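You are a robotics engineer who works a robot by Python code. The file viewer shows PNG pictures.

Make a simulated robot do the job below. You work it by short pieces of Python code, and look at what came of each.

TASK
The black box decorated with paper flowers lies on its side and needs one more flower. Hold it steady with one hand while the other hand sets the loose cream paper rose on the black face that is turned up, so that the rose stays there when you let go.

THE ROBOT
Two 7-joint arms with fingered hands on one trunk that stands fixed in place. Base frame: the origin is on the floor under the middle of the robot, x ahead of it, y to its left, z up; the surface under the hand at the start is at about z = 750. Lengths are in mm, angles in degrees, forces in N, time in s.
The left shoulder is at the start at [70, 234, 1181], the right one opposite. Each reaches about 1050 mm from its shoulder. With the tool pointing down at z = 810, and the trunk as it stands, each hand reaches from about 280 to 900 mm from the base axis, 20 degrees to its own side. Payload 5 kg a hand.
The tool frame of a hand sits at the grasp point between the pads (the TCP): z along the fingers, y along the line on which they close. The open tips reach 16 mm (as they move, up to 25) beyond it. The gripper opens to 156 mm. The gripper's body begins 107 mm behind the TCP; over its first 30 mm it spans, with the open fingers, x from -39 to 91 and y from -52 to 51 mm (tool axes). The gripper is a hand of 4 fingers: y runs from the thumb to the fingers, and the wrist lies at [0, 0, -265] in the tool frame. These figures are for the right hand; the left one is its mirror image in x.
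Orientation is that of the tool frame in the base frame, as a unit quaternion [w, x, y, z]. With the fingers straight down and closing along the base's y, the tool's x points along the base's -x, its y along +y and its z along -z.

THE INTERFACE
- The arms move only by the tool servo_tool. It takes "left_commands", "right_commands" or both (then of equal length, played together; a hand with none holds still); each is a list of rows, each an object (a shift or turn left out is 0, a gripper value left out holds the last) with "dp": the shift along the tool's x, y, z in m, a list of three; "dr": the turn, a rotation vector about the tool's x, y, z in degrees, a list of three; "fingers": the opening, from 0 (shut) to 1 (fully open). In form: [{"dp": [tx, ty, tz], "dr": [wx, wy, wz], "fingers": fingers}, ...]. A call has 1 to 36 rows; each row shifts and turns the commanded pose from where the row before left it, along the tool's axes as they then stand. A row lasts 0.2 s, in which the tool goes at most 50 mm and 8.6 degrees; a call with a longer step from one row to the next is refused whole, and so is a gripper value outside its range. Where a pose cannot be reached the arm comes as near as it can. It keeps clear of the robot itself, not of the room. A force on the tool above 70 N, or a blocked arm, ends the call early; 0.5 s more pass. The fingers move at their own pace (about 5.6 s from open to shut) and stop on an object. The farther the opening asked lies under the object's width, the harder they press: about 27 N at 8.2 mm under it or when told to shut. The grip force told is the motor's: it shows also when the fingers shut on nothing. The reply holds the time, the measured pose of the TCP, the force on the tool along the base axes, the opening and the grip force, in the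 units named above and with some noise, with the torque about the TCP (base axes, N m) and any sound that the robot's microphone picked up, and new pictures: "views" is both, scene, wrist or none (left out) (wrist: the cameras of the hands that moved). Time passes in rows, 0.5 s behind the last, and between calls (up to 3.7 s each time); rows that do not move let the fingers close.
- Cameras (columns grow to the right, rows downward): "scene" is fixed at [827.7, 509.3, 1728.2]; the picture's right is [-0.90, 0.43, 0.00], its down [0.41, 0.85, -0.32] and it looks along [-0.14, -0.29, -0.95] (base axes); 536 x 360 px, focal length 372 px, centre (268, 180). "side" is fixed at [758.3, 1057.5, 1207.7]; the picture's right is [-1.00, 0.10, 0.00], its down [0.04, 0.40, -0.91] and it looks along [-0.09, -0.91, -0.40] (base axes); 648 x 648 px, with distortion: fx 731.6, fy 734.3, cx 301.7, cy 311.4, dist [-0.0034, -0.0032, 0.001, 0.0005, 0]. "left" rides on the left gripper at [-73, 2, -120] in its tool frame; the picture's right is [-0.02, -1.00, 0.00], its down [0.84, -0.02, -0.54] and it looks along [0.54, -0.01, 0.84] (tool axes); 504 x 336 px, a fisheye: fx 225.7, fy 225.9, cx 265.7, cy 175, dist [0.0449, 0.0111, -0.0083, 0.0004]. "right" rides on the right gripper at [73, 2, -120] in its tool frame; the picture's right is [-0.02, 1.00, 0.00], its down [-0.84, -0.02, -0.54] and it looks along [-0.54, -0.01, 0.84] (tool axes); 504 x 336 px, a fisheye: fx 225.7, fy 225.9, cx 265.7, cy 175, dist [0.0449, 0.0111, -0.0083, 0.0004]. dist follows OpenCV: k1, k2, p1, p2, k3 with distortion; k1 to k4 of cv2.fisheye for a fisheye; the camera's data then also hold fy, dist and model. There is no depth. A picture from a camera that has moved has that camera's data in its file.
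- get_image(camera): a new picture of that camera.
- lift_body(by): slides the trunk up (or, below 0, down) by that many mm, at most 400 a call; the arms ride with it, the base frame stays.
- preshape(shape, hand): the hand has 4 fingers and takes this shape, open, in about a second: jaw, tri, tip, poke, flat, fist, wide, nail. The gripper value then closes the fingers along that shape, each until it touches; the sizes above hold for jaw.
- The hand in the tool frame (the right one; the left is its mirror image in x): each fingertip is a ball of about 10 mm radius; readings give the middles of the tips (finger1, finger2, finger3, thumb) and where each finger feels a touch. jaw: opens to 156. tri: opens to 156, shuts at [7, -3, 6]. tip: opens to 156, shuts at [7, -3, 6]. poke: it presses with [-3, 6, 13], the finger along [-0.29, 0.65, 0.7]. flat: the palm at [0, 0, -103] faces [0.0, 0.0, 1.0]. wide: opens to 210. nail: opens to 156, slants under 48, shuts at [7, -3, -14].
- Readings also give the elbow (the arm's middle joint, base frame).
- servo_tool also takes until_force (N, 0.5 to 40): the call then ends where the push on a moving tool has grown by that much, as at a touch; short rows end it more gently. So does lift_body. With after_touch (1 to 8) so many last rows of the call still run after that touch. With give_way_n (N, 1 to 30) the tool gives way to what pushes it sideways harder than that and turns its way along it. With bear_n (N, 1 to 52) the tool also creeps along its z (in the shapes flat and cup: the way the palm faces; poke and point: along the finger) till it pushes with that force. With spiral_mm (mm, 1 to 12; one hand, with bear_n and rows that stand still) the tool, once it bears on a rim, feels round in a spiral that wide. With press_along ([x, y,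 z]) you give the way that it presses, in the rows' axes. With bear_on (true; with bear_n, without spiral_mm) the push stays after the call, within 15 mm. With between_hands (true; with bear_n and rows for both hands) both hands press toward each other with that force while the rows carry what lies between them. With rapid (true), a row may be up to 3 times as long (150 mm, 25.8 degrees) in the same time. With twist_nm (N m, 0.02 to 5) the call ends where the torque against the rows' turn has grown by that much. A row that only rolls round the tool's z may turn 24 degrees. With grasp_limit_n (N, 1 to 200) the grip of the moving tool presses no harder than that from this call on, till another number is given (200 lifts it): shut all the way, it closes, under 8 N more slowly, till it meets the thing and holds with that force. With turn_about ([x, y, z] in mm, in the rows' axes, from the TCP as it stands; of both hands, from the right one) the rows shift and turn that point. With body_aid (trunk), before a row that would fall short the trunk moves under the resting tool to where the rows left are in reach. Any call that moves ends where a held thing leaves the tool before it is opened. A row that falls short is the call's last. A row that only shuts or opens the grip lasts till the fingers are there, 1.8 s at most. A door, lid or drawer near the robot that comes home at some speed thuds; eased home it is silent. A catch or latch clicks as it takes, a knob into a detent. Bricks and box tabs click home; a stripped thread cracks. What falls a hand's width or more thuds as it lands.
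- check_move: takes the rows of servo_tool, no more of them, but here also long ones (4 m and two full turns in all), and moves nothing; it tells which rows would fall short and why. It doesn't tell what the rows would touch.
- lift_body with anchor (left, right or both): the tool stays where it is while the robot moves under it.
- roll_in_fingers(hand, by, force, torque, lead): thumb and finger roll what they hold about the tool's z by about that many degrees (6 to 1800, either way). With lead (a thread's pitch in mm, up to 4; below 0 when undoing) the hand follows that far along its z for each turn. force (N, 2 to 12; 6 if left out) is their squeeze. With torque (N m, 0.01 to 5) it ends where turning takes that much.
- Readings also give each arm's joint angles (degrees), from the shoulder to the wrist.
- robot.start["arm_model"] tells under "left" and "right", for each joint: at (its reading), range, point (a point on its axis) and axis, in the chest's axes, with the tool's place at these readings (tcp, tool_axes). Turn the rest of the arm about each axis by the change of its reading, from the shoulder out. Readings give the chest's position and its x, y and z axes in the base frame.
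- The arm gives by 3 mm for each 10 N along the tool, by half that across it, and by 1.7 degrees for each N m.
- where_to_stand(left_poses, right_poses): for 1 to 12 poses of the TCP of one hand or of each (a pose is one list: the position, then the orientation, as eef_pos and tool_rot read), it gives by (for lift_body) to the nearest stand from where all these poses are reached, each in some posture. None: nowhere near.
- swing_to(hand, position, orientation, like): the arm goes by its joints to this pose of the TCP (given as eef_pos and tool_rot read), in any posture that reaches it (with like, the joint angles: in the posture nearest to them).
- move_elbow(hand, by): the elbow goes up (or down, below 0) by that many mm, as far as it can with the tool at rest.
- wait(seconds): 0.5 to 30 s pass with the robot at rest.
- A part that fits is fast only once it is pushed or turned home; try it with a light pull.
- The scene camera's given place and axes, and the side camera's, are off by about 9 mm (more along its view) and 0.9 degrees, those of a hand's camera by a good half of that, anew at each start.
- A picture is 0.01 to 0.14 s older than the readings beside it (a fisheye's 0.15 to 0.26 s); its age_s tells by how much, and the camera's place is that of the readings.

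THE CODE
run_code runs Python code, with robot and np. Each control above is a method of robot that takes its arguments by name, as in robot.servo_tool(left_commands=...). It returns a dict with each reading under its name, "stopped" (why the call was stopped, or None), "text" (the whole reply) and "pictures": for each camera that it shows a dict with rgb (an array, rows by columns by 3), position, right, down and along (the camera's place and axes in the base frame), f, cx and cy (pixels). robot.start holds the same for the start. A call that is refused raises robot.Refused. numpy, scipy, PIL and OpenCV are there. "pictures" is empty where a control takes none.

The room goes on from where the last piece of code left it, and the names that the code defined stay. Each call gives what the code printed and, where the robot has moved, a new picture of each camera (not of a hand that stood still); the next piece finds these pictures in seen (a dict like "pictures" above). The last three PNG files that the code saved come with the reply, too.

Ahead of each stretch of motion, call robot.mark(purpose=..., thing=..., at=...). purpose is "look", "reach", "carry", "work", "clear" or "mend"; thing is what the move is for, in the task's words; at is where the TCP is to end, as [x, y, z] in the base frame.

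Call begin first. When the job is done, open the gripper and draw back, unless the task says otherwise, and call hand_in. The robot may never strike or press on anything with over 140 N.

Request:
begin()

```text
The code runs in /workdir/runs/start0.
t: 0.0
left_eef_pos: [597.8, 437.1, 1121.5]
left_tool_rot: [0.0, 0.0, 1.0, 0.001]
left_wrist_force: [0.4, -0.5, -0.1]
left_ft_torque: [-0.01, -0.01, 0.01]
left_gripper_width: 156.0
left_gripper_force: 0.0
left_shape: jaw
left_fingertips: [[-22.1, 87.9, 6.2], [21.3, 87.7, 5.7], [22.4, -88.1, 5.5], [-22.3, -88.1, 5.9]]
left_joint angles: [96.2, 67.9, -70.5, 79.5, -92.4, 115.2, -78.5]
left_elbow: [226.9, 546.9, 1208.8]
right_eef_pos: [616.9, -26.7, 1097.6]
right_tool_rot: [0.001, 0.0, 1.0, 0.0]
right_wrist_force: [0.4, -0.1, -0.3]
right_ft_torque: [-0.01, 0.0, -0.01]
right_gripper_width: 156.0
right_gripper_force: 0.1
right_shape: jaw
right_fingertips: [[21.6, 87.5, 6.1], [-22.6, 87.9, 6.0], [-21.6, -87.8, 6.0], [21.1, -86.8, 6.4]]
right_joint angles: [87.6, 25.5, -63.9, 97.4, 91.1, -115.2, -18.3]
right_elbow: [399.6, -360.0, 1180.6]
trunk travel left (down, up): [-566.0, 374.0]
chest position: [0.7, -0.1, 1180.7]
chest axes: [[1.0, -0.0002, -0.0002], [0.0002, 1.0, -0.0002], [0.0002, 0.0002, 1.0]]
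at 0 s; pictures: scene, right, left, side
```

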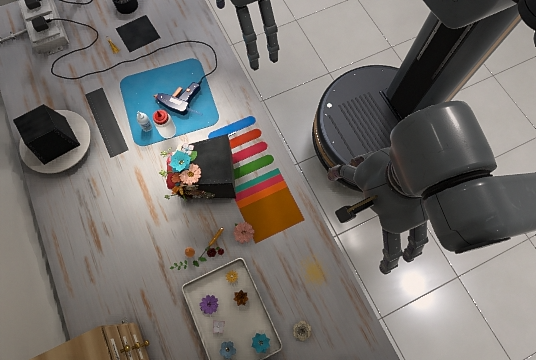

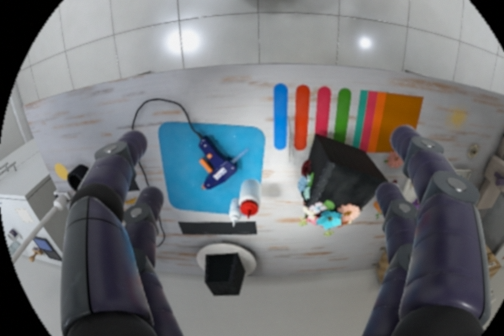

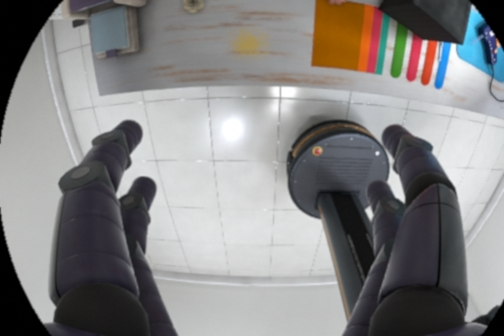

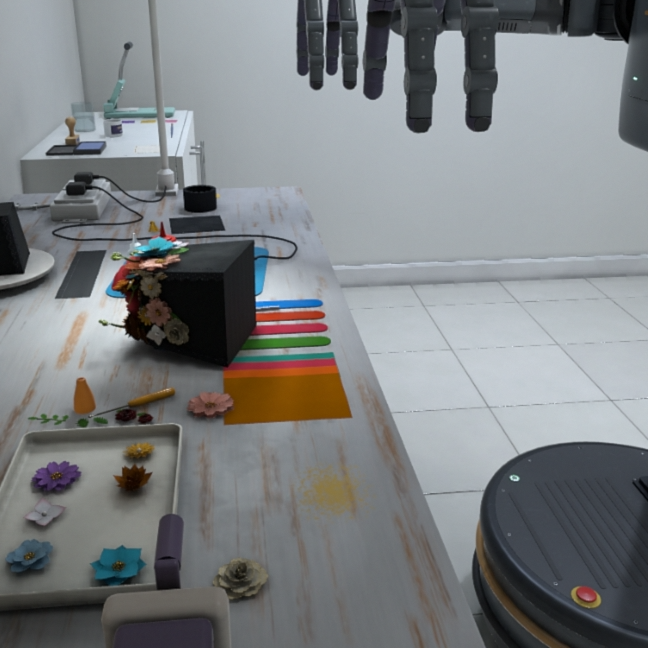

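```python
import cv2, json
from PIL import Image
print(robot.start.keys())
P={}
for c in ['scene','side','left','right']:
    r=robot.get_image(camera=c)
    print(r.keys())
    p=r['pictures'][c]
    P[c]=p
    print(c,{k:v for k,v in p.items() if k!='rgb'})
def crop(p,box,s,name):
    im=Image.fromarray(np.array(p['rgb']).astype(np.uint8)).crop(box)
    im=im.resize((im.width*s,im.height*s),Image.BICUBIC); im.save(name)
crop(P['scene'],(140,100,340,360),5,'a.png')
crop(P['side'],(80,200,360,440),4,'b.png')
crop(P['right'],(270,90,440,260),6,'c.png')
print(robot.start['arm_model'])
```

```text
dict_keys(['stopped', 'text', 't', 'left_eef_pos', 'left_tool_rot', 'left_wrist_force', 'left_ft_torque', 'left_gripper_width', 'left_gripper_force', 'left_shape', 'left_fingertips', 'left_joint angles', 'left_elbow', 'right_eef_pos', 'right_tool_rot', 'right_wrist_force', 'right_ft_torque', 'right_gripper_width', 'right_gripper_force', 'right_shape', 'right_fingertips', 'right_joint angles', 'right_elbow', 'trunk travel left (down, up)', 'chest position', 'chest axes', 'pictures', 'arm_model'])
dict_keys(['stopped', 'text', 'taken', 'pictures'])
scene {'position': array([ 827.7,  509.3, 1728.2]), 'right': array([-0.9005,  0.4348,  0.    ]), 'down': array([ 0.4122,  0.8537, -0.3182]), 'along': array([-0.1384, -0.2865, -0.948 ]), 'f': 371.5, 'cx': 268.0, 'cy': 180.0, 'age_s': 0.053}
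dict_keys(['stopped', 'text', 'taken', 'pictures'])
side {'position': array([ 758.3, 1057.5, 1207.7]), 'right': array([-0.9952,  0.0982,  0.    ]), 'down': array([ 0.0397,  0.4027, -0.9145]), 'along': array([-0.0898, -0.91  , -0.4047]), 'f': 731.6, 'cx': 301.7, 'cy': 311.4, 'fy': 734.3, 'dist': array([-0.0034, -0.0032,  0.001 ,  0.0005,  0.    ]), 'model': 'radial', 'age_s': 0.034}
dict_keys(['stopped', 'text', 'taken', 'pictures'])
left {'position': array([ 670.8,  439.2, 1241.9]), 'right': array([ 2.440e-02, -9.997e-01,  4.000e-04]), 'down': array([-0.8384, -0.0202,  0.5447]), 'along': array([-0.5445, -0.0137, -0.8386]), 'f': 225.7, 'cx': 265.7, 'cy': 175.0, 'fy': 225.9, 'dist': array([ 0.0449,  0.0111, -0.0083,  0.0004]), 'model': 'fisheye', 'age_s': 0.223}
dict_keys(['stopped', 'text', 'taken', 'pictures'])
right {'position': array([ 542.8,  -24. , 1216.2]), 'right': array([ 0.0259,  0.9997, -0.0013]), 'down': array([ 0.8389, -0.021 ,  0.5439]), 'along': array([ 0.5437, -0.0151, -0.8391]), 'f': 225.7, 'cx': 265.7, 'cy': 175.0, 'fy': 225.9, 'dist': array([ 0.0449,  0.0111, -0.0083,  0.0004]), 'model': 'fisheye', 'age_s': 0.2}
{'left': {'at': [96.17, 67.85, -70.54, 79.47, -92.39, 115.16, -78.52], 'range': [[-66.0, 170.0], [-23.0, 147.0], [-147.0, 147.0], [2.0, 144.0], [-164.0, 164.0], [-115.0, 115.0], [-172.0, 172.0]], 'point': [[69.8, 156.8, 0.1], [69.8, 233.4, 0.1], [109.3, 331.0, 4.4], [228.8, 547.2, 28.4], [355.9, 554.9, 84.7], [597.2, 436.6, 207.0], [597.2, 436.6, 152.0]], 'axis': [[0.0, -1.0, -0.0002], [-0.1077, -0.0002, 0.9942], [-0.3748, -0.9262, -0.0407], [0.4083, -0.1254, -0.9042], [-0.8869, 0.1802, -0.4254], [0.1991, 0.98, 0.0001], [-0.0003, 0.0, 1.0]], 'slides': [False, False, False, False, False, False, False], 'tcp': [597.3, 436.6, -57.7], 'tool_axes': [[-1.0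, 0.0, -0.0003], [0.0, 1.0, 0.0], [0.0003, 0.0, -1.0]]}, 'right': {'at': [87.59, 25.45, -63.87, 97.36, 91.05, -115.17, -18.33], 'range': [[-66.0, 170.0], [-23.0, 147.0], [-147.0, 147.0], [2.0, 144.0], [-164.0, 164.0], [-115.0, 115.0], [-172.0, 172.0]], 'point': [[69.8, -157.2, 0.1], [69.8, -233.8, 0.1], [164.9, -279.1, -3.9], [400.1, -358.2, 0.7], [469.7, -252.6, 58.7], [616.0, -27.1, 181.0], [616.0, -27.1, 126.0]], 'axis': [[0.0, -1.0, -0.0002], [-0.0419, 0.0002, -0.9991], [0.9022, -0.4297, -0.0379], [-0.1515, -0.3978, 0.9049], [0.2849, 0.859, 0.4254], [0.9491, -0.3149, 0.0002], [0.0002, 0.0001, -1.0]], 'slides': [False, False, False, False, False, False, False], 'tcp': [616.0, -27.1, -83.6], 'tool_axes': [[-1.0, 0.0004, -0.0002], [0.0004, 1.0, 0.0001], [0.0002, 0.0001, -1.0]]}}
at 0 s; pictures: a.png, b.png, c.png
```

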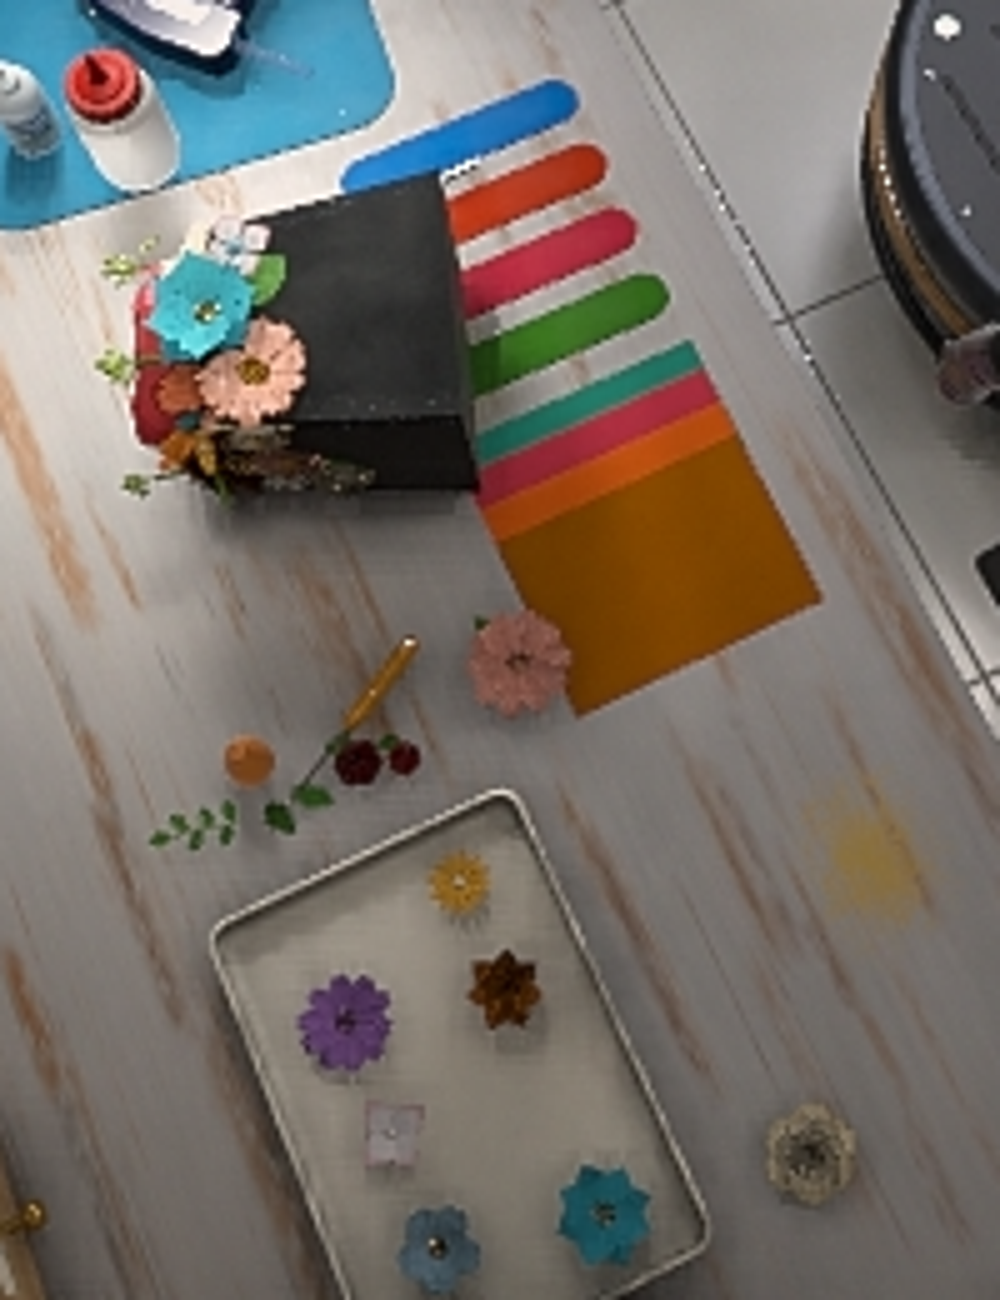

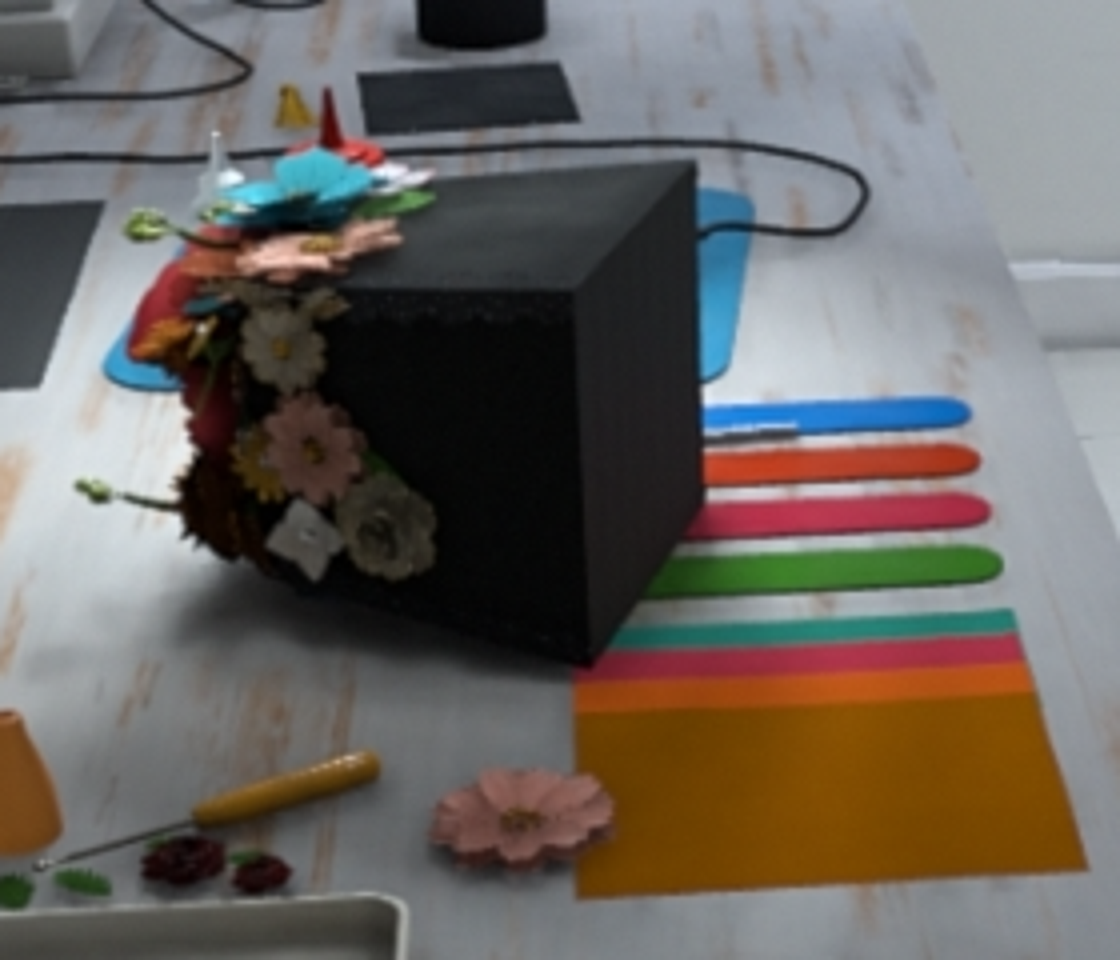

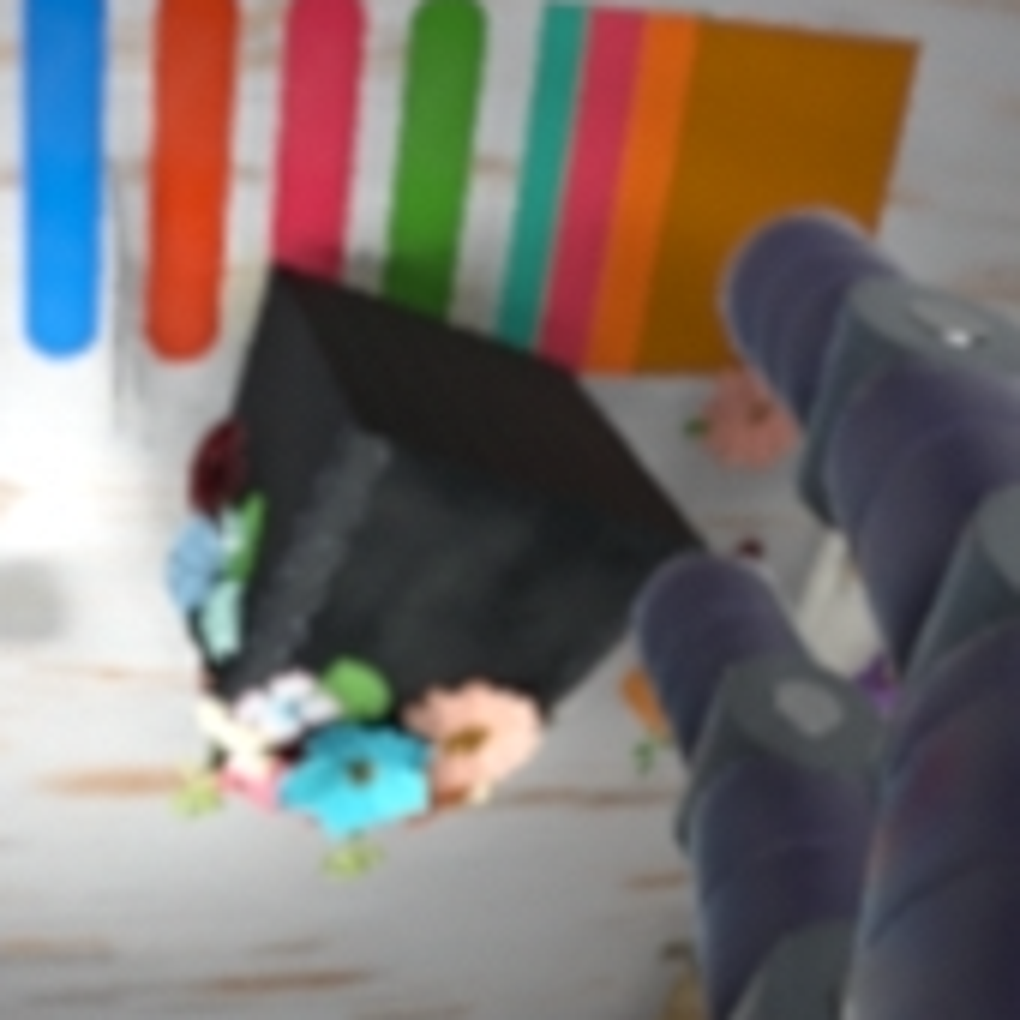

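```python
from scipy.spatial.transform import Rotation as Rot
def ray(p,uv):
    u,v=uv
    K=np.array([[p['f'],0,p['cx']],[0,p.get('fy',p['f']),p['cy']],[0,0,1.]])
    pt=np.array([[[u,v]]],float)
    m=p.get('model')
    if m=='fisheye': n=cv2.fisheye.undistortPoints(pt,K,np.array(p['dist'],float))[0,0]
    elif m=='radial': n=cv2.undistortPoints(pt,K,np.array(p['dist'],float))[0,0]
    else: n=np.array([(u-p['cx'])/p['f'],(v-p['cy'])/p['f']])
    d=n[0]*np.array(p['right'])+n[1]*np.array(p['down'])+np.array(p['along'])
    return np.array(p['position'],float),d/np.linalg.norm(d)
def proj(p,X):
    X=np.atleast_2d(np.array(X,float))-p['position']
    C=np.stack([X@p['right'],X@p['down'],X@p['along']],1)
    K=np.array([[p['f'],0,p['cx']],[0,p.get('fy',p['f']),p['cy']],[0,0,1.]])
    m=p.get('model')
    if m=='fisheye': return cv2.fisheye.projectPoints(C[None],np.zeros(3),np.zeros(3),K,np.array(p['dist'],float))[0][0]
    return cv2.projectPoints(C,np.zeros(3),np.zeros(3),K,np.array(p.get('dist',np.zeros(5)),float))[0][:,0]
def onz(p,uv,z):
    o,d=ray(p,uv); return o+d*(z-o[2])/d[2]
def tri(obs):
    A=np.zeros((3,3));b=np.zeros(3);R=[]
    for p,uv in obs:
        o,d=ray(p,uv);M=np.eye(3)-np.outer(d,d);A+=M;b+=M@o;R.append((o,M))
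    X=np.linalg.solve(A,b)
    return X.round(1),[round(float(np.linalg.norm(M@(X-o))),1) for o,M in R]
sc=lambda x,y:(P['scene'],(140+x/5-.5,100+y/5-.5))
sd=lambda x,y:(P['side'],(80+x/4-.5,200+y/4-.5))
rt=lambda x,y:(P['right'],(270+x/6-.5,90+y/6-.5))
pts={'top_near_R':[sc(438,172),sd(696,160),rt(365,432)],
'top_near_L':[sc(463,415),sd(575,291)],
'bot_near_L':[sc(478,490),sd(590,665),rt(570,372)],
'bot_near_R':[sd(705,500),rt(275,262)],
'paper_cornerA':[sc(822,600),sd(1088,869),rt(920,43)],
'paper_cornerB':[sc(579,717),sd(578,898)],
'teal corner':[sc(692,340),sd(1014,609),rt(548,3)],
'blue flower':[sc(207,312),rt(360,770)],
'peach flower':[sc(254,373),sd(318,245),rt(465,742)],
'pink':[sc(518,661),sd(521,820),rt(757,415)],
'rose':[sc(810,1155),(P['side'],(241,575))],
}
for k,v in pts.items(): print(k,tri(v))
crop(P['side'],(190,530,290,630),9,'a.png')
crop(P['left'],(150,0,250,60),9,'b.png')
im=np.array(P['side']['rgb']).astype(float); g=(255*(im/255)**0.45).astype(np.uint8)
crop({'rgb':g},(90,215,280,385),6,'c.png')
```

```text
top_near_R (array([736.2,  89.4, 881.6]), [11.0, 9.2, 5.9])
top_near_L (array([778.2, 225. , 892.6]), [6.8, 6.8])
bot_near_L (array([780.6, 213.6, 754.4]), [10.4, 9.6, 5.1])
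bot_near_R (array([731.4,  80.7, 756.1]), [1.8, 1.8])
paper_cornerA (array([637.7, 348.7, 750.3]), [11.5, 10.0, 5.9])
paper_cornerB (array([783.7, 357.8, 763.1]), [7.5, 7.5])
teal corner (array([635.5, 183.1, 749.7]), [11.6, 9.4, 6.2])
blue flower (array([879.2, 108.5, 867.4]), [4.5, 4.5])
peach flower (array([862.2, 146.4, 877.1]), [10.4, 8.5, 6.7])
pink (array([800.8, 308.6, 754.4]), [9.9, 9.2, 5.2])
rose (array([771.7, 596.5, 770.2]), [9.2, 9.2])
at 0 s; pictures: a.png, b.png, c.png
```

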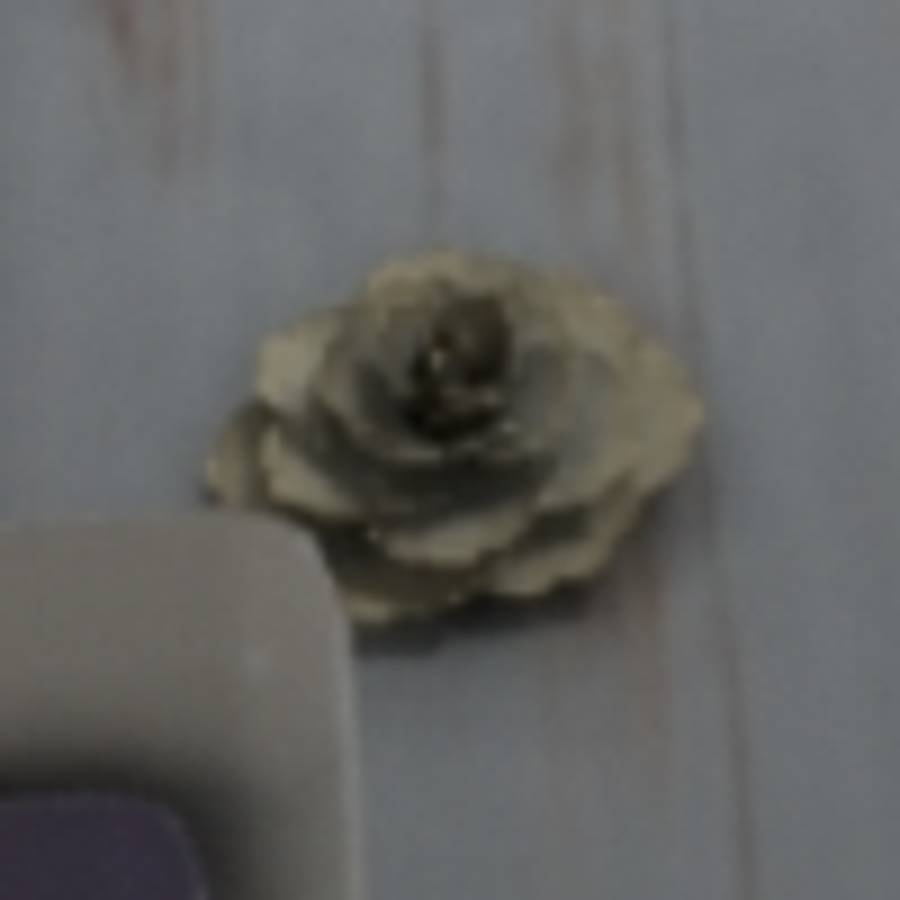

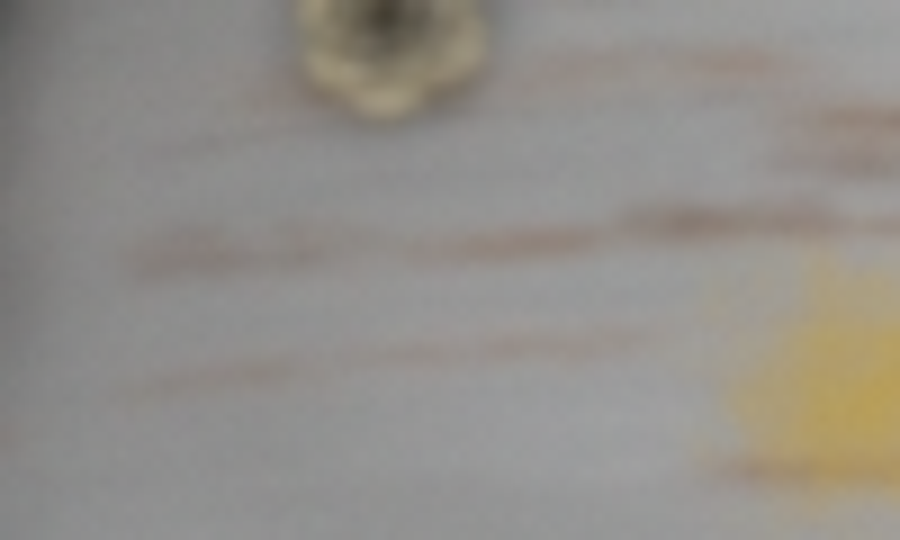

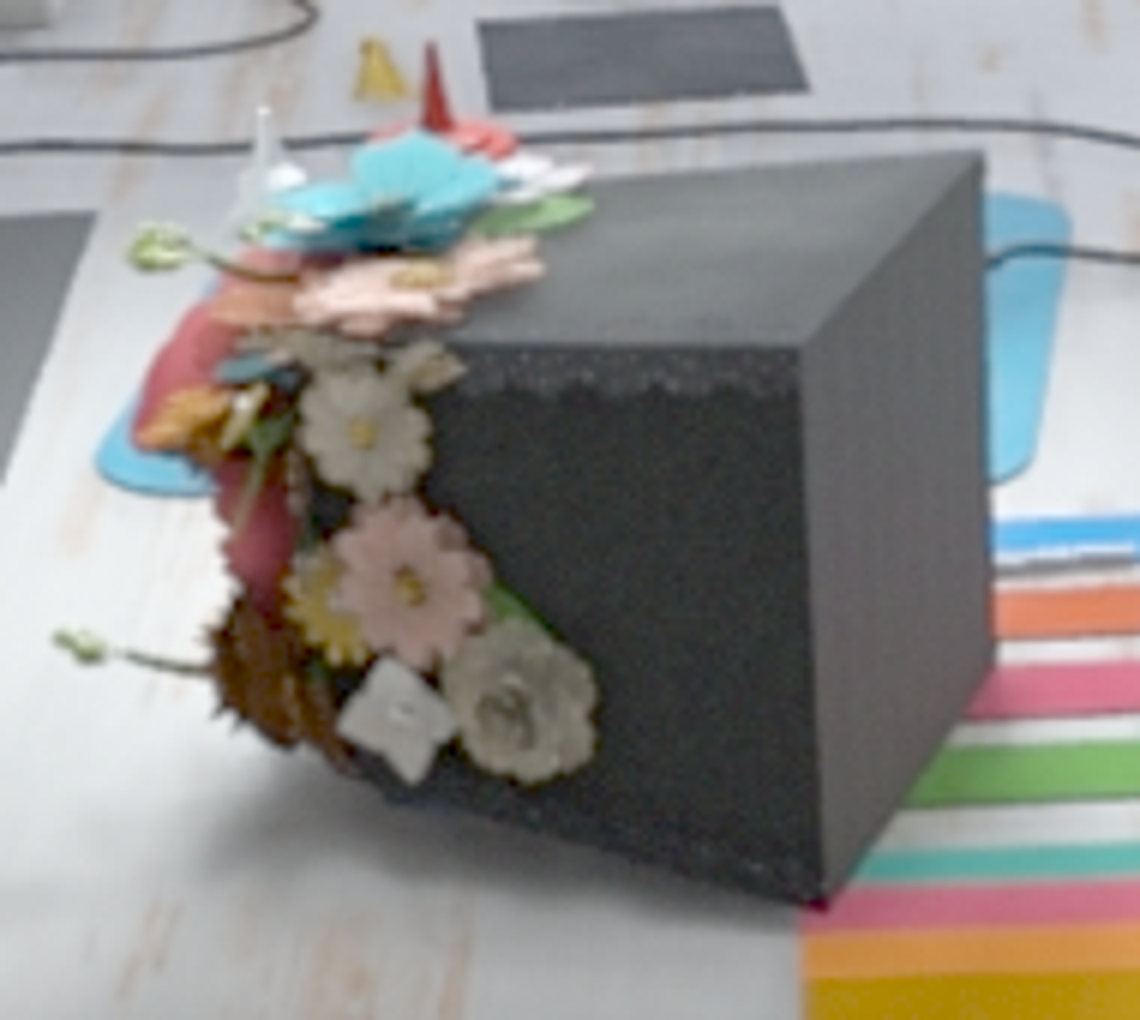

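```python
def avg(c,n=6):
    ps=[robot.get_image(camera=c)['pictures'][c] for _ in range(n)]
    p=dict(ps[0]); p['rgb']=np.mean([np.array(q['rgb'],float) for q in ps],0)
    for k in ['position','right','down','along']: p[k]=np.mean([q[k] for q in ps],0)
    return p
for c in P: P[c]=avg(c)
def q2R(q): return Rot.from_quat([q[1],q[2],q[3],q[0]]).as_matrix()
def tips(r,h): return np.array(r[h+'_eef_pos'])+np.array(r[h+'_fingertips'])@q2R(r[h+'_tool_rot']).T
def show(p,box,s,name,pts=None,gamma=1.0,lines=None):
    im=np.array(p['rgb'],float); im=(255*(im/255)**gamma).clip(0,255).astype(np.uint8)
    im=np.array(Image.fromarray(im).crop(box).resize(((box[2]-box[0])*s,(box[3]-box[1])*s),Image.BICUBIC)).copy()
    f=lambda uv:(int(round((uv[0]+.5-box[0])*s)),int(round((uv[1]+.5-box[1])*s)))
    if pts is not None:
        for i,uv in enumerate(proj(p,pts)):
            cv2.circle(im,f(uv),3,(255,0,0),-1); cv2.putText(im,str(i),f(uv),0,0.5,(255,255,0),1)
    if lines is not None:
        for a,b in lines:
            uv=proj(p,np.linspace(a,b,12))
            for i in range(11): cv2.line(im,f(uv[i]),f(uv[i+1]),(0,255,0),1)
    Image.fromarray(im).save(name)
T=np.vstack([tips(robot.start,'left'),tips(robot.start,'right')]);print(T)
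show(P['scene'],(200,0,450,300),4,'a.png',T,0.7)
show(P['side'],(280,20,520,150),5,'b.png',T,0.7)
show(P['left'],(280,0,504,110),5,'c.png',None,0.7)
```

```text
[[ 619.9         525.01222419 1115.47581222]
 [ 576.5         524.81122459 1115.97541122]
 [ 575.4         349.01117619 1115.82381118]
 [ 620.1         349.01197619 1115.42381198]
 [ 595.31224319   60.8        1091.45681224]
 [ 639.51195479   61.2        1091.64521195]
 [ 638.51195679 -114.5        1091.64321196]
 [ 595.81284219 -113.5        1091.15781284]]
at 0 s; pictures: a.png, b.png, c.png
```

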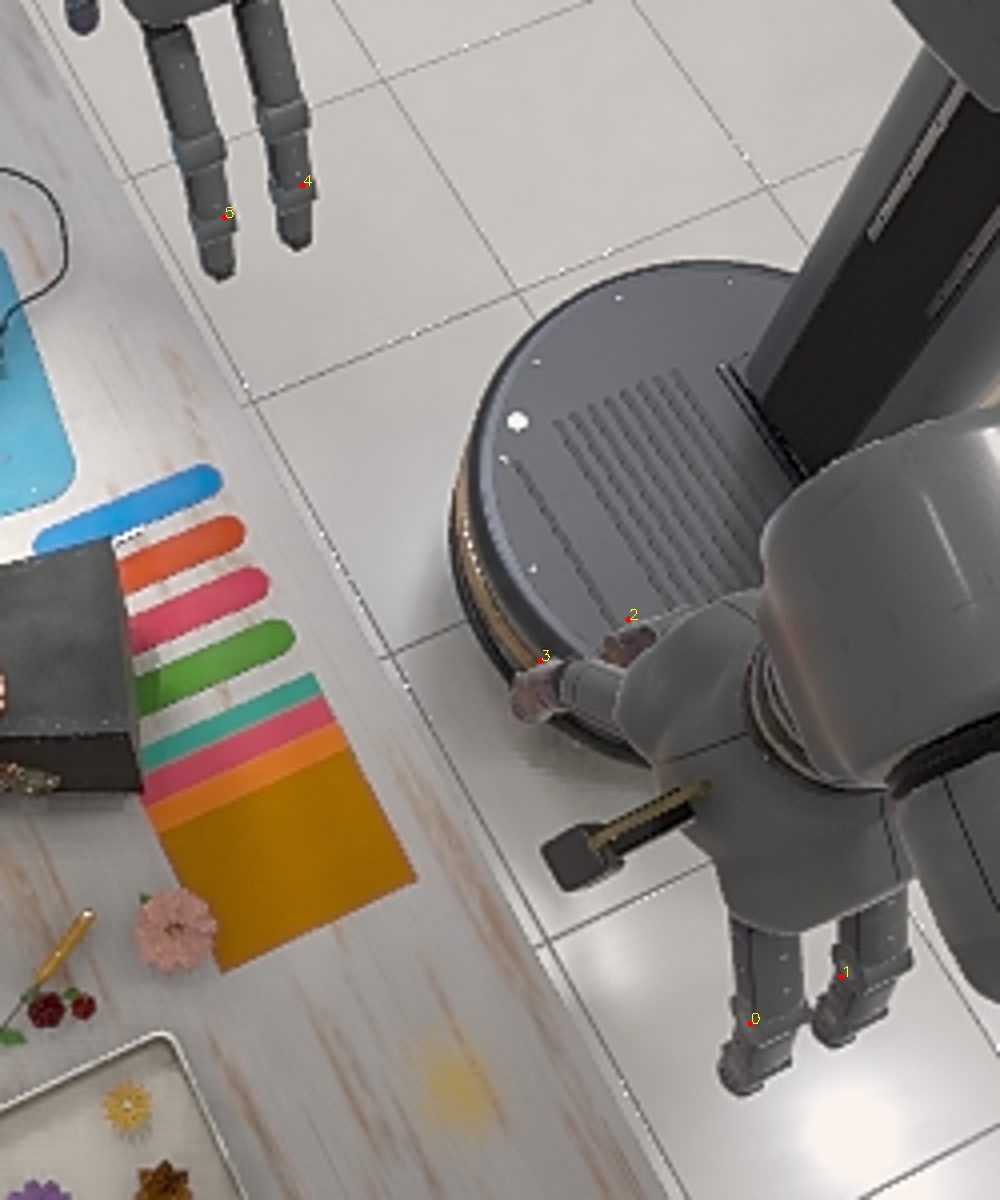

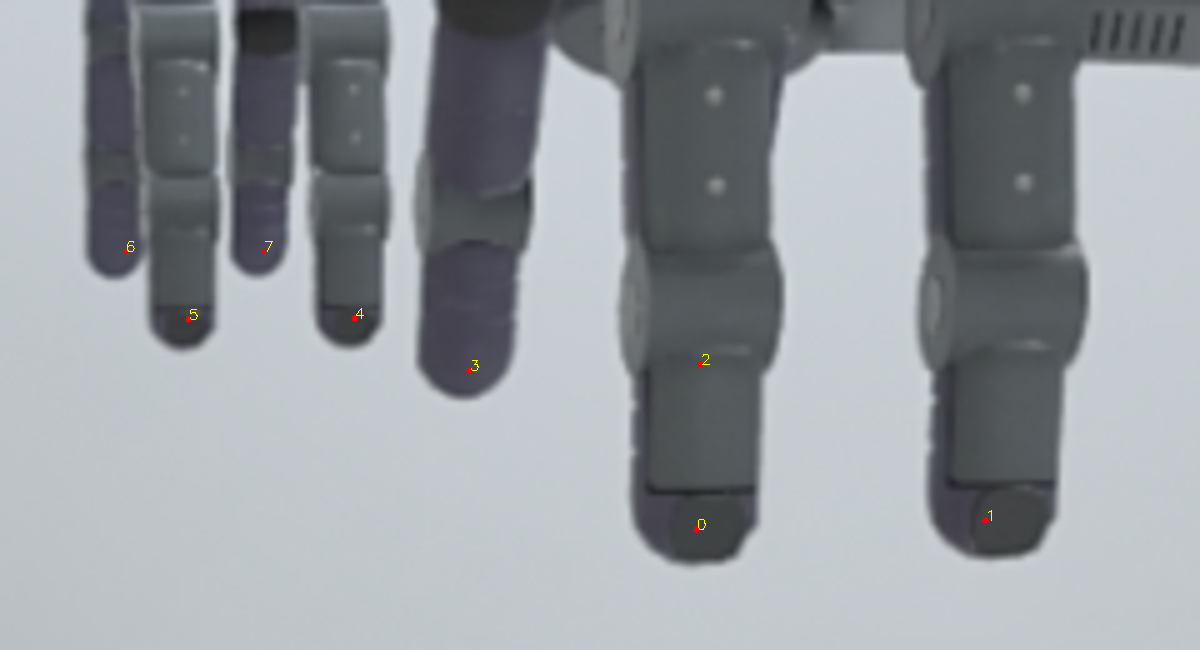

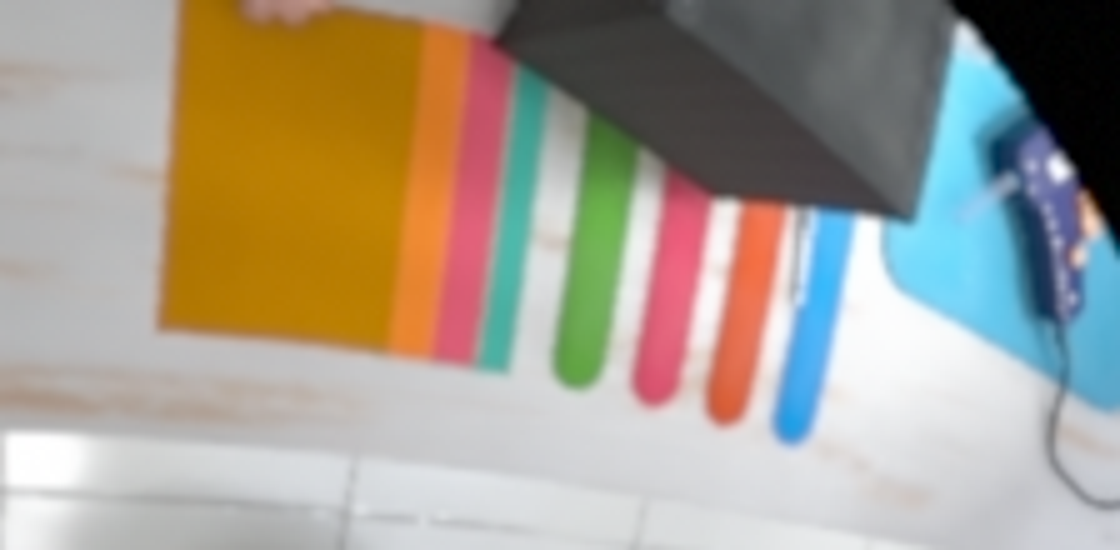

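```python
from scipy.optimize import least_squares
def C(c,x0,y0,s): return lambda x,y:(c,(x0+x/s-.5,y0+y/s-.5))
sc=C('scene',140,100,5); sd=C('side',80,200,4); rt=C('right',270,90,6); lf=C('left',280,0,5)
sc2=C('scene',200,0,4); sd2=C('side',280,20,5); sd3=C('side',190,530,9); lf2=C('left',150,0,9); sd4=C('side',90,215,6)
obs={'top_near_R':[sc(438,172),sd(696,160),rt(365,432),lf(914,222)],
'top_near_L':[sc(463,415),sd(575,291)],
'bot_near_L':[sc(478,490),sd(590,665),rt(570,372),lf(495,43)],
'bot_near_R':[sd(705,500),rt(275,262),lf(712,195)],
'paperA':[sc(822,600),sd(1088,869),rt(920,43),lf(158,329)],
'paperB':[sc(579,717),sd(578,898)],
'teal':[sc(692,340),sd(1014,609),rt(548,3),lf(507,373)],
'blue flower':[sc(207,312),rt(360,770)],
'peach':[sc(254,373),sd(318,245),rt(465,742)],
'pink':[sc(518,661),sd(521,820),rt(757,415)],
'rose':[sc(810,1155),sd3(455,385),lf2(385,12)],
'green':[sc(668,291),sd(1003,563),lf(578,390)],
'pk':[sc(636,226),sd(991,509),lf(653,407)],
'red':[sc(606,160),sd(981,459),lf(724,425)],
'blue':[sc(577,95),sd(972,411),lf(790,445)],
}
known=[(T[0],sd2(695,503)),(T[1],sd2(991,497)),(T[3],sd2(466,352)),(T[4],sd2(349,316)),(T[5],sd2(183,318)),(T[6],sd2(114,250)),(T[7],sd2(258,249)),
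(T[4],sc2(295,232)),(T[5],sc2(218,263)),(T[3],sc2(535,698)),(T[0],sc2(745,1068)),(T[1],sc2(837,1020))]
def adj(p,x):
    q=dict(p);B=np.stack([p['right'],p['down'],p['along']],1)
    B2=B@Rot.from_rotvec(np.radians(x[3:])).as_matrix()
    q['position']=np.array(p['position'])+B@x[:3]
    q['right'],q['down'],q['along']=B2.T
    return q
cams=['scene','side','left','right']
flat=['paperA','paperB','teal','green','pk','red','blue','bot_near_L','bot_near_R']
def BA():
    names=list(obs)
    X0=[tri([(P[c],uv) for c,uv in obs[n]])[0] for n in names]
    def res(x):
        cx={c:x[6*i:6*i+6] for i,c in enumerate(cams)}
        Q={k:adj(P[k],cx[k.split('_')[0]]) for k in P}
        r=[]
        for c in cams:
            s=1 if c in('scene','side') else .55
            r+=list(cx[c]/(s*np.array([7,7,10,.7,.7,.7])))
        zt=x[24]; r.append((zt-750)/5)
        for i,n in enumerate(names):
            X=x[25+3*i:28+3*i]
            for c,uv in obs[n]: r+=list((proj(Q[c],X)[0]-uv)/0.6)
            if n in flat: r.append((X[2]-zt-0.5)/0.7)
        for X,(c,uv) in known: r+=list((proj(Q[c],X)[0]-uv)/1.2)
        return np.array(r)
    s=least_squares(res,np.r_[np.zeros(24),750,np.ravel(X0)],loss='soft_l1')
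    x=s.x
    cx={c:x[6*i:6*i+6] for i,c in enumerate(cams)}
    W={n:x[25+3*i:28+3*i] for i,n in enumerate(names)}
    Q={k:adj(P[k],cx[k.split('_')[0]]) for k in P}
    print(s.cost,'table',x[24]); print({c:v.round(2) for c,v in cx.items()})
    for n in names: print(n,W[n].round(1),[round(float(np.linalg.norm(proj(Q[c],W[n])[0]-uv)),1) for c,uv in obs[n]])
    print([(proj(Q[c],X)[0]-uv).round(1).tolist() for X,(c,uv) in known])
    return cx,W,Q
CX,W,Q=BA()
show(Q['right'],(0,0,504,336),2,'a.png',T[4:],0.7)
show(Q['left'],(0,0,504,336),2,'b.png',T[:4],0.7)
show(Q['scene'],(150,125,250,210),10,'c.png',None,0.5)
```

```text
16.007960911123988 table 751.9821862440866
{'scene': array([-2.05, -5.23, -1.63,  1.13,  0.43, -0.2 ]), 'side': array([-1.02,  3.89,  5.69,  0.23,  0.1 ,  0.19]), 'left': array([ 3.58,  0.31, -0.88,  0.08,  0.12,  0.31]), 'right': array([-1.29, -0.6 , -0.33,  0.55, -0.15, -0.17])}
top_near_R [728.   79.  884.9] [0.7, 0.1, 0.4, 0.1]
top_near_L [770.5 202.8 884.5] [0.2, 0.1]
bot_near_L [771.7 200.5 753.3] [0.4, 0.4, 1.5, 0.0]
bot_near_R [728.6  78.  752.8] [1.3, 0.1, 0.6]
paperA [629.3 336.7 751.8] [0.4, 0.4, 0.4, 0.0]
paperB [775.8 337.8 752.2] [0.5, 0.3]
teal [627.6 172.1 752.3] [0.6, 0.1, 0.1, 0.5]
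blue flower [862.8  97.6 880.7] [0.0, 0.0]
peach [854.2 135.5 878.6] [0.5, 0.2, 0.3]
pink [792.4 296.7 754.1] [0.4, 0.1, 0.2]
rose [763.5 579.5 759.5] [0.5, 0.1, 0.0]
green [626.1 136.3 752.4] [0.5, 0.2, 0.6]
pk [624.5  91.9 752.5] [0.3, 0.1, 0.3]
red [622.4  46.6 752.5] [0.1, 0.0, 0.1]
blue [6.198e+02 5.000e-01 7.525e+02] [0.2, 0.1, 0.0]
[[0.7, 0.6], [-0.2, -0.1], [0.1, 0.6], [-0.1, -0.8], [-0.1, -0.8], [0.7, -0.3], [-0.4, -0.1], [0.3, -0.6], [0.3, -0.7], [-0.7, 1.0], [-0.6, -0.3], [-1.1, -0.0]]
at 0 s; pictures: a.png, b.png, c.png
```

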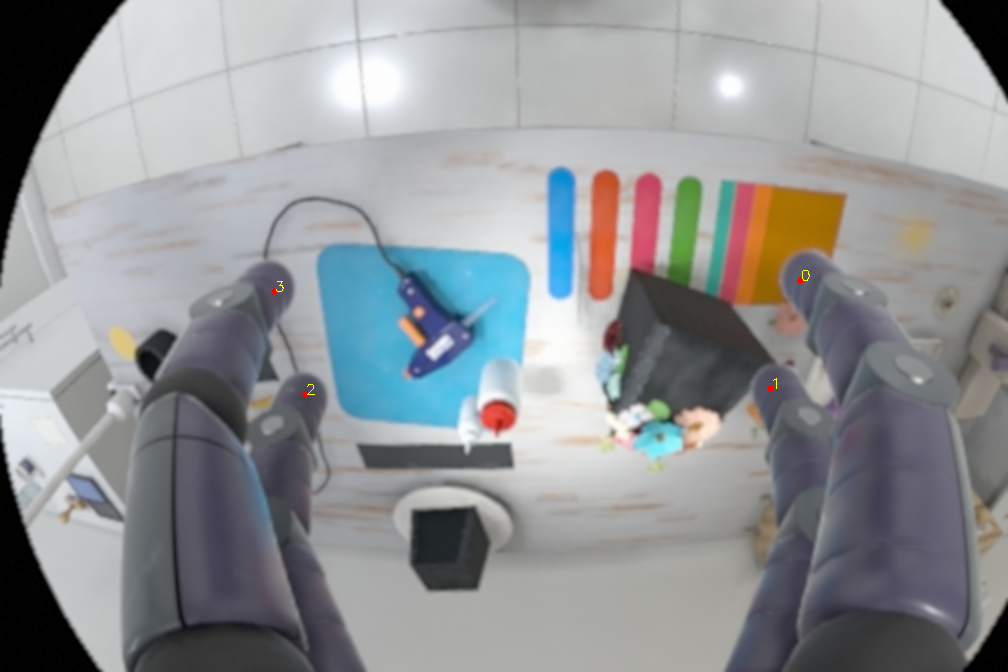

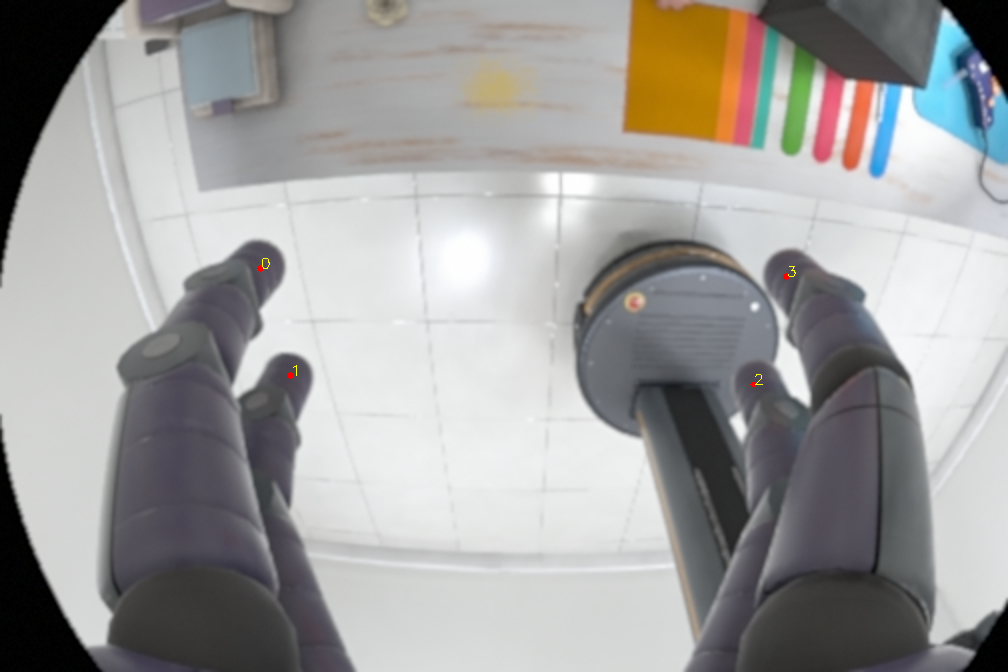

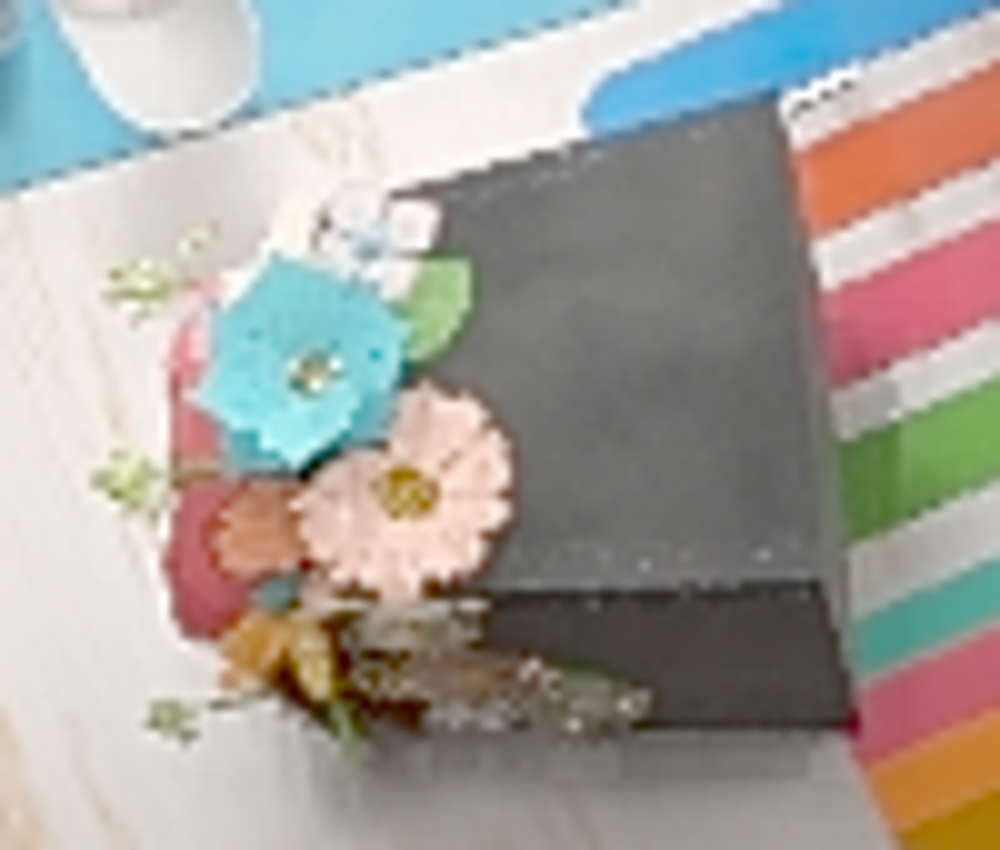

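```python
sc3=C('scene',150,125,10)
def plane(a,b):
    o,d1=ray(Q[a[0]],a[1]);_,d2=ray(Q[b[0]],b[1]);n=np.cross(d1,d2);return n/np.linalg.norm(n)
def edir(*pl):
    d=np.linalg.svd(np.array(pl))[2][-1]; return d*np.sign(d[0])
v=W['top_near_L']-W['top_near_R']+W['bot_near_L']-W['bot_near_R'];v[2]=0;v/=np.linalg.norm(v);u=np.array([v[1],-v[0],0]);ez=np.array([0,0,1.])
B=np.stack([u,v,ez],1);O=(W['top_near_L']+W['top_near_R']+W['bot_near_L']+W['bot_near_R'])/4
print(u,v,O,np.degrees(np.arctan2(u[1],u[0])))
eR=edir(plane(sc3(778,92),sc3(400,192)),plane(sd(696,160),sd(430,179)))
eL=edir(plane(sc3(820,582),sc3(480,592)),plane(sd(575,291),sd(350,289)))
eB=edir(plane(sc3(855,730),sc3(650,725)),plane(sd(590,665),sd(300,590)))
for e in(eR,eL,eB):print((e@B/(e@u)).round(3))
def boxlines(L=130,t=.135,h=65.7):
    c=[[O+B@np.array([l,sy*(h-t*l),sz*(h-t*l)]) for sy,sz in[(1,1),(-1,1),(-1,-1),(1,-1)]] for l in(0,L)]
    return [(c[k][i],c[k][(i+1)%4]) for k in(0,1) for i in range(4)]+[(c[0][i],c[1][i]) for i in range(4)]
show(Q['side'],(90,215,280,385),5,'a.png',None,0.5,boxlines())
show(Q['right'],(270,110,420,250),6,'b.png',None,0.5,boxlines())
for n,a in {'peach edge':sc3(515,475),'leaf':sc3(472,270),'white':sc3(440,215),'leaf2':sc3(455,335),'peach2':sc3(480,400)}.items():
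    print(n,((onz(Q['scene'],a[1],882)-O)@B).round(1))
for a in [sc(766,1155),sc(857,1155),sc(810,1103),sc(810,1206),sd3(205,470),sd3(705,410),sd3(440,248),sd3(450,615)]:
    print(onz(Q[a[0]],a[1],760).round(1))
show(Q['side'],(0,400,330,648),3,'c.png',None,0.7)
```

```text
[ 0.94459799 -0.32822954  0.        ] [0.32822954 0.94459799 0.        ] [749.69896633 140.08450642 818.8696419 ] -19.161350795209326
[ 1.     0.124 -0.107]
[ 1.    -0.123 -0.121]
[ 1.    -0.111  0.09 ]
peach edge [72.7 29.8 63.1]
leaf [ 80.4 -26.1  63.1]
white [ 87.6 -42.   63.1]
leaf2 [85.4 -8.9 63.1]
peach2 [80.2  9.1 63.1]
[783.9 570.2 760. ]
[744.1 589.4 760. ]
[753.7 558.5 760. ]
[775.1 599.7 760. ]
[786.3 588.5 760. ]
[740.6 585.7 760. ]
[764.3 562.2 760. ]
[764.5 608.1 760. ]
at 0 s; pictures: a.png, b.png, c.png
```

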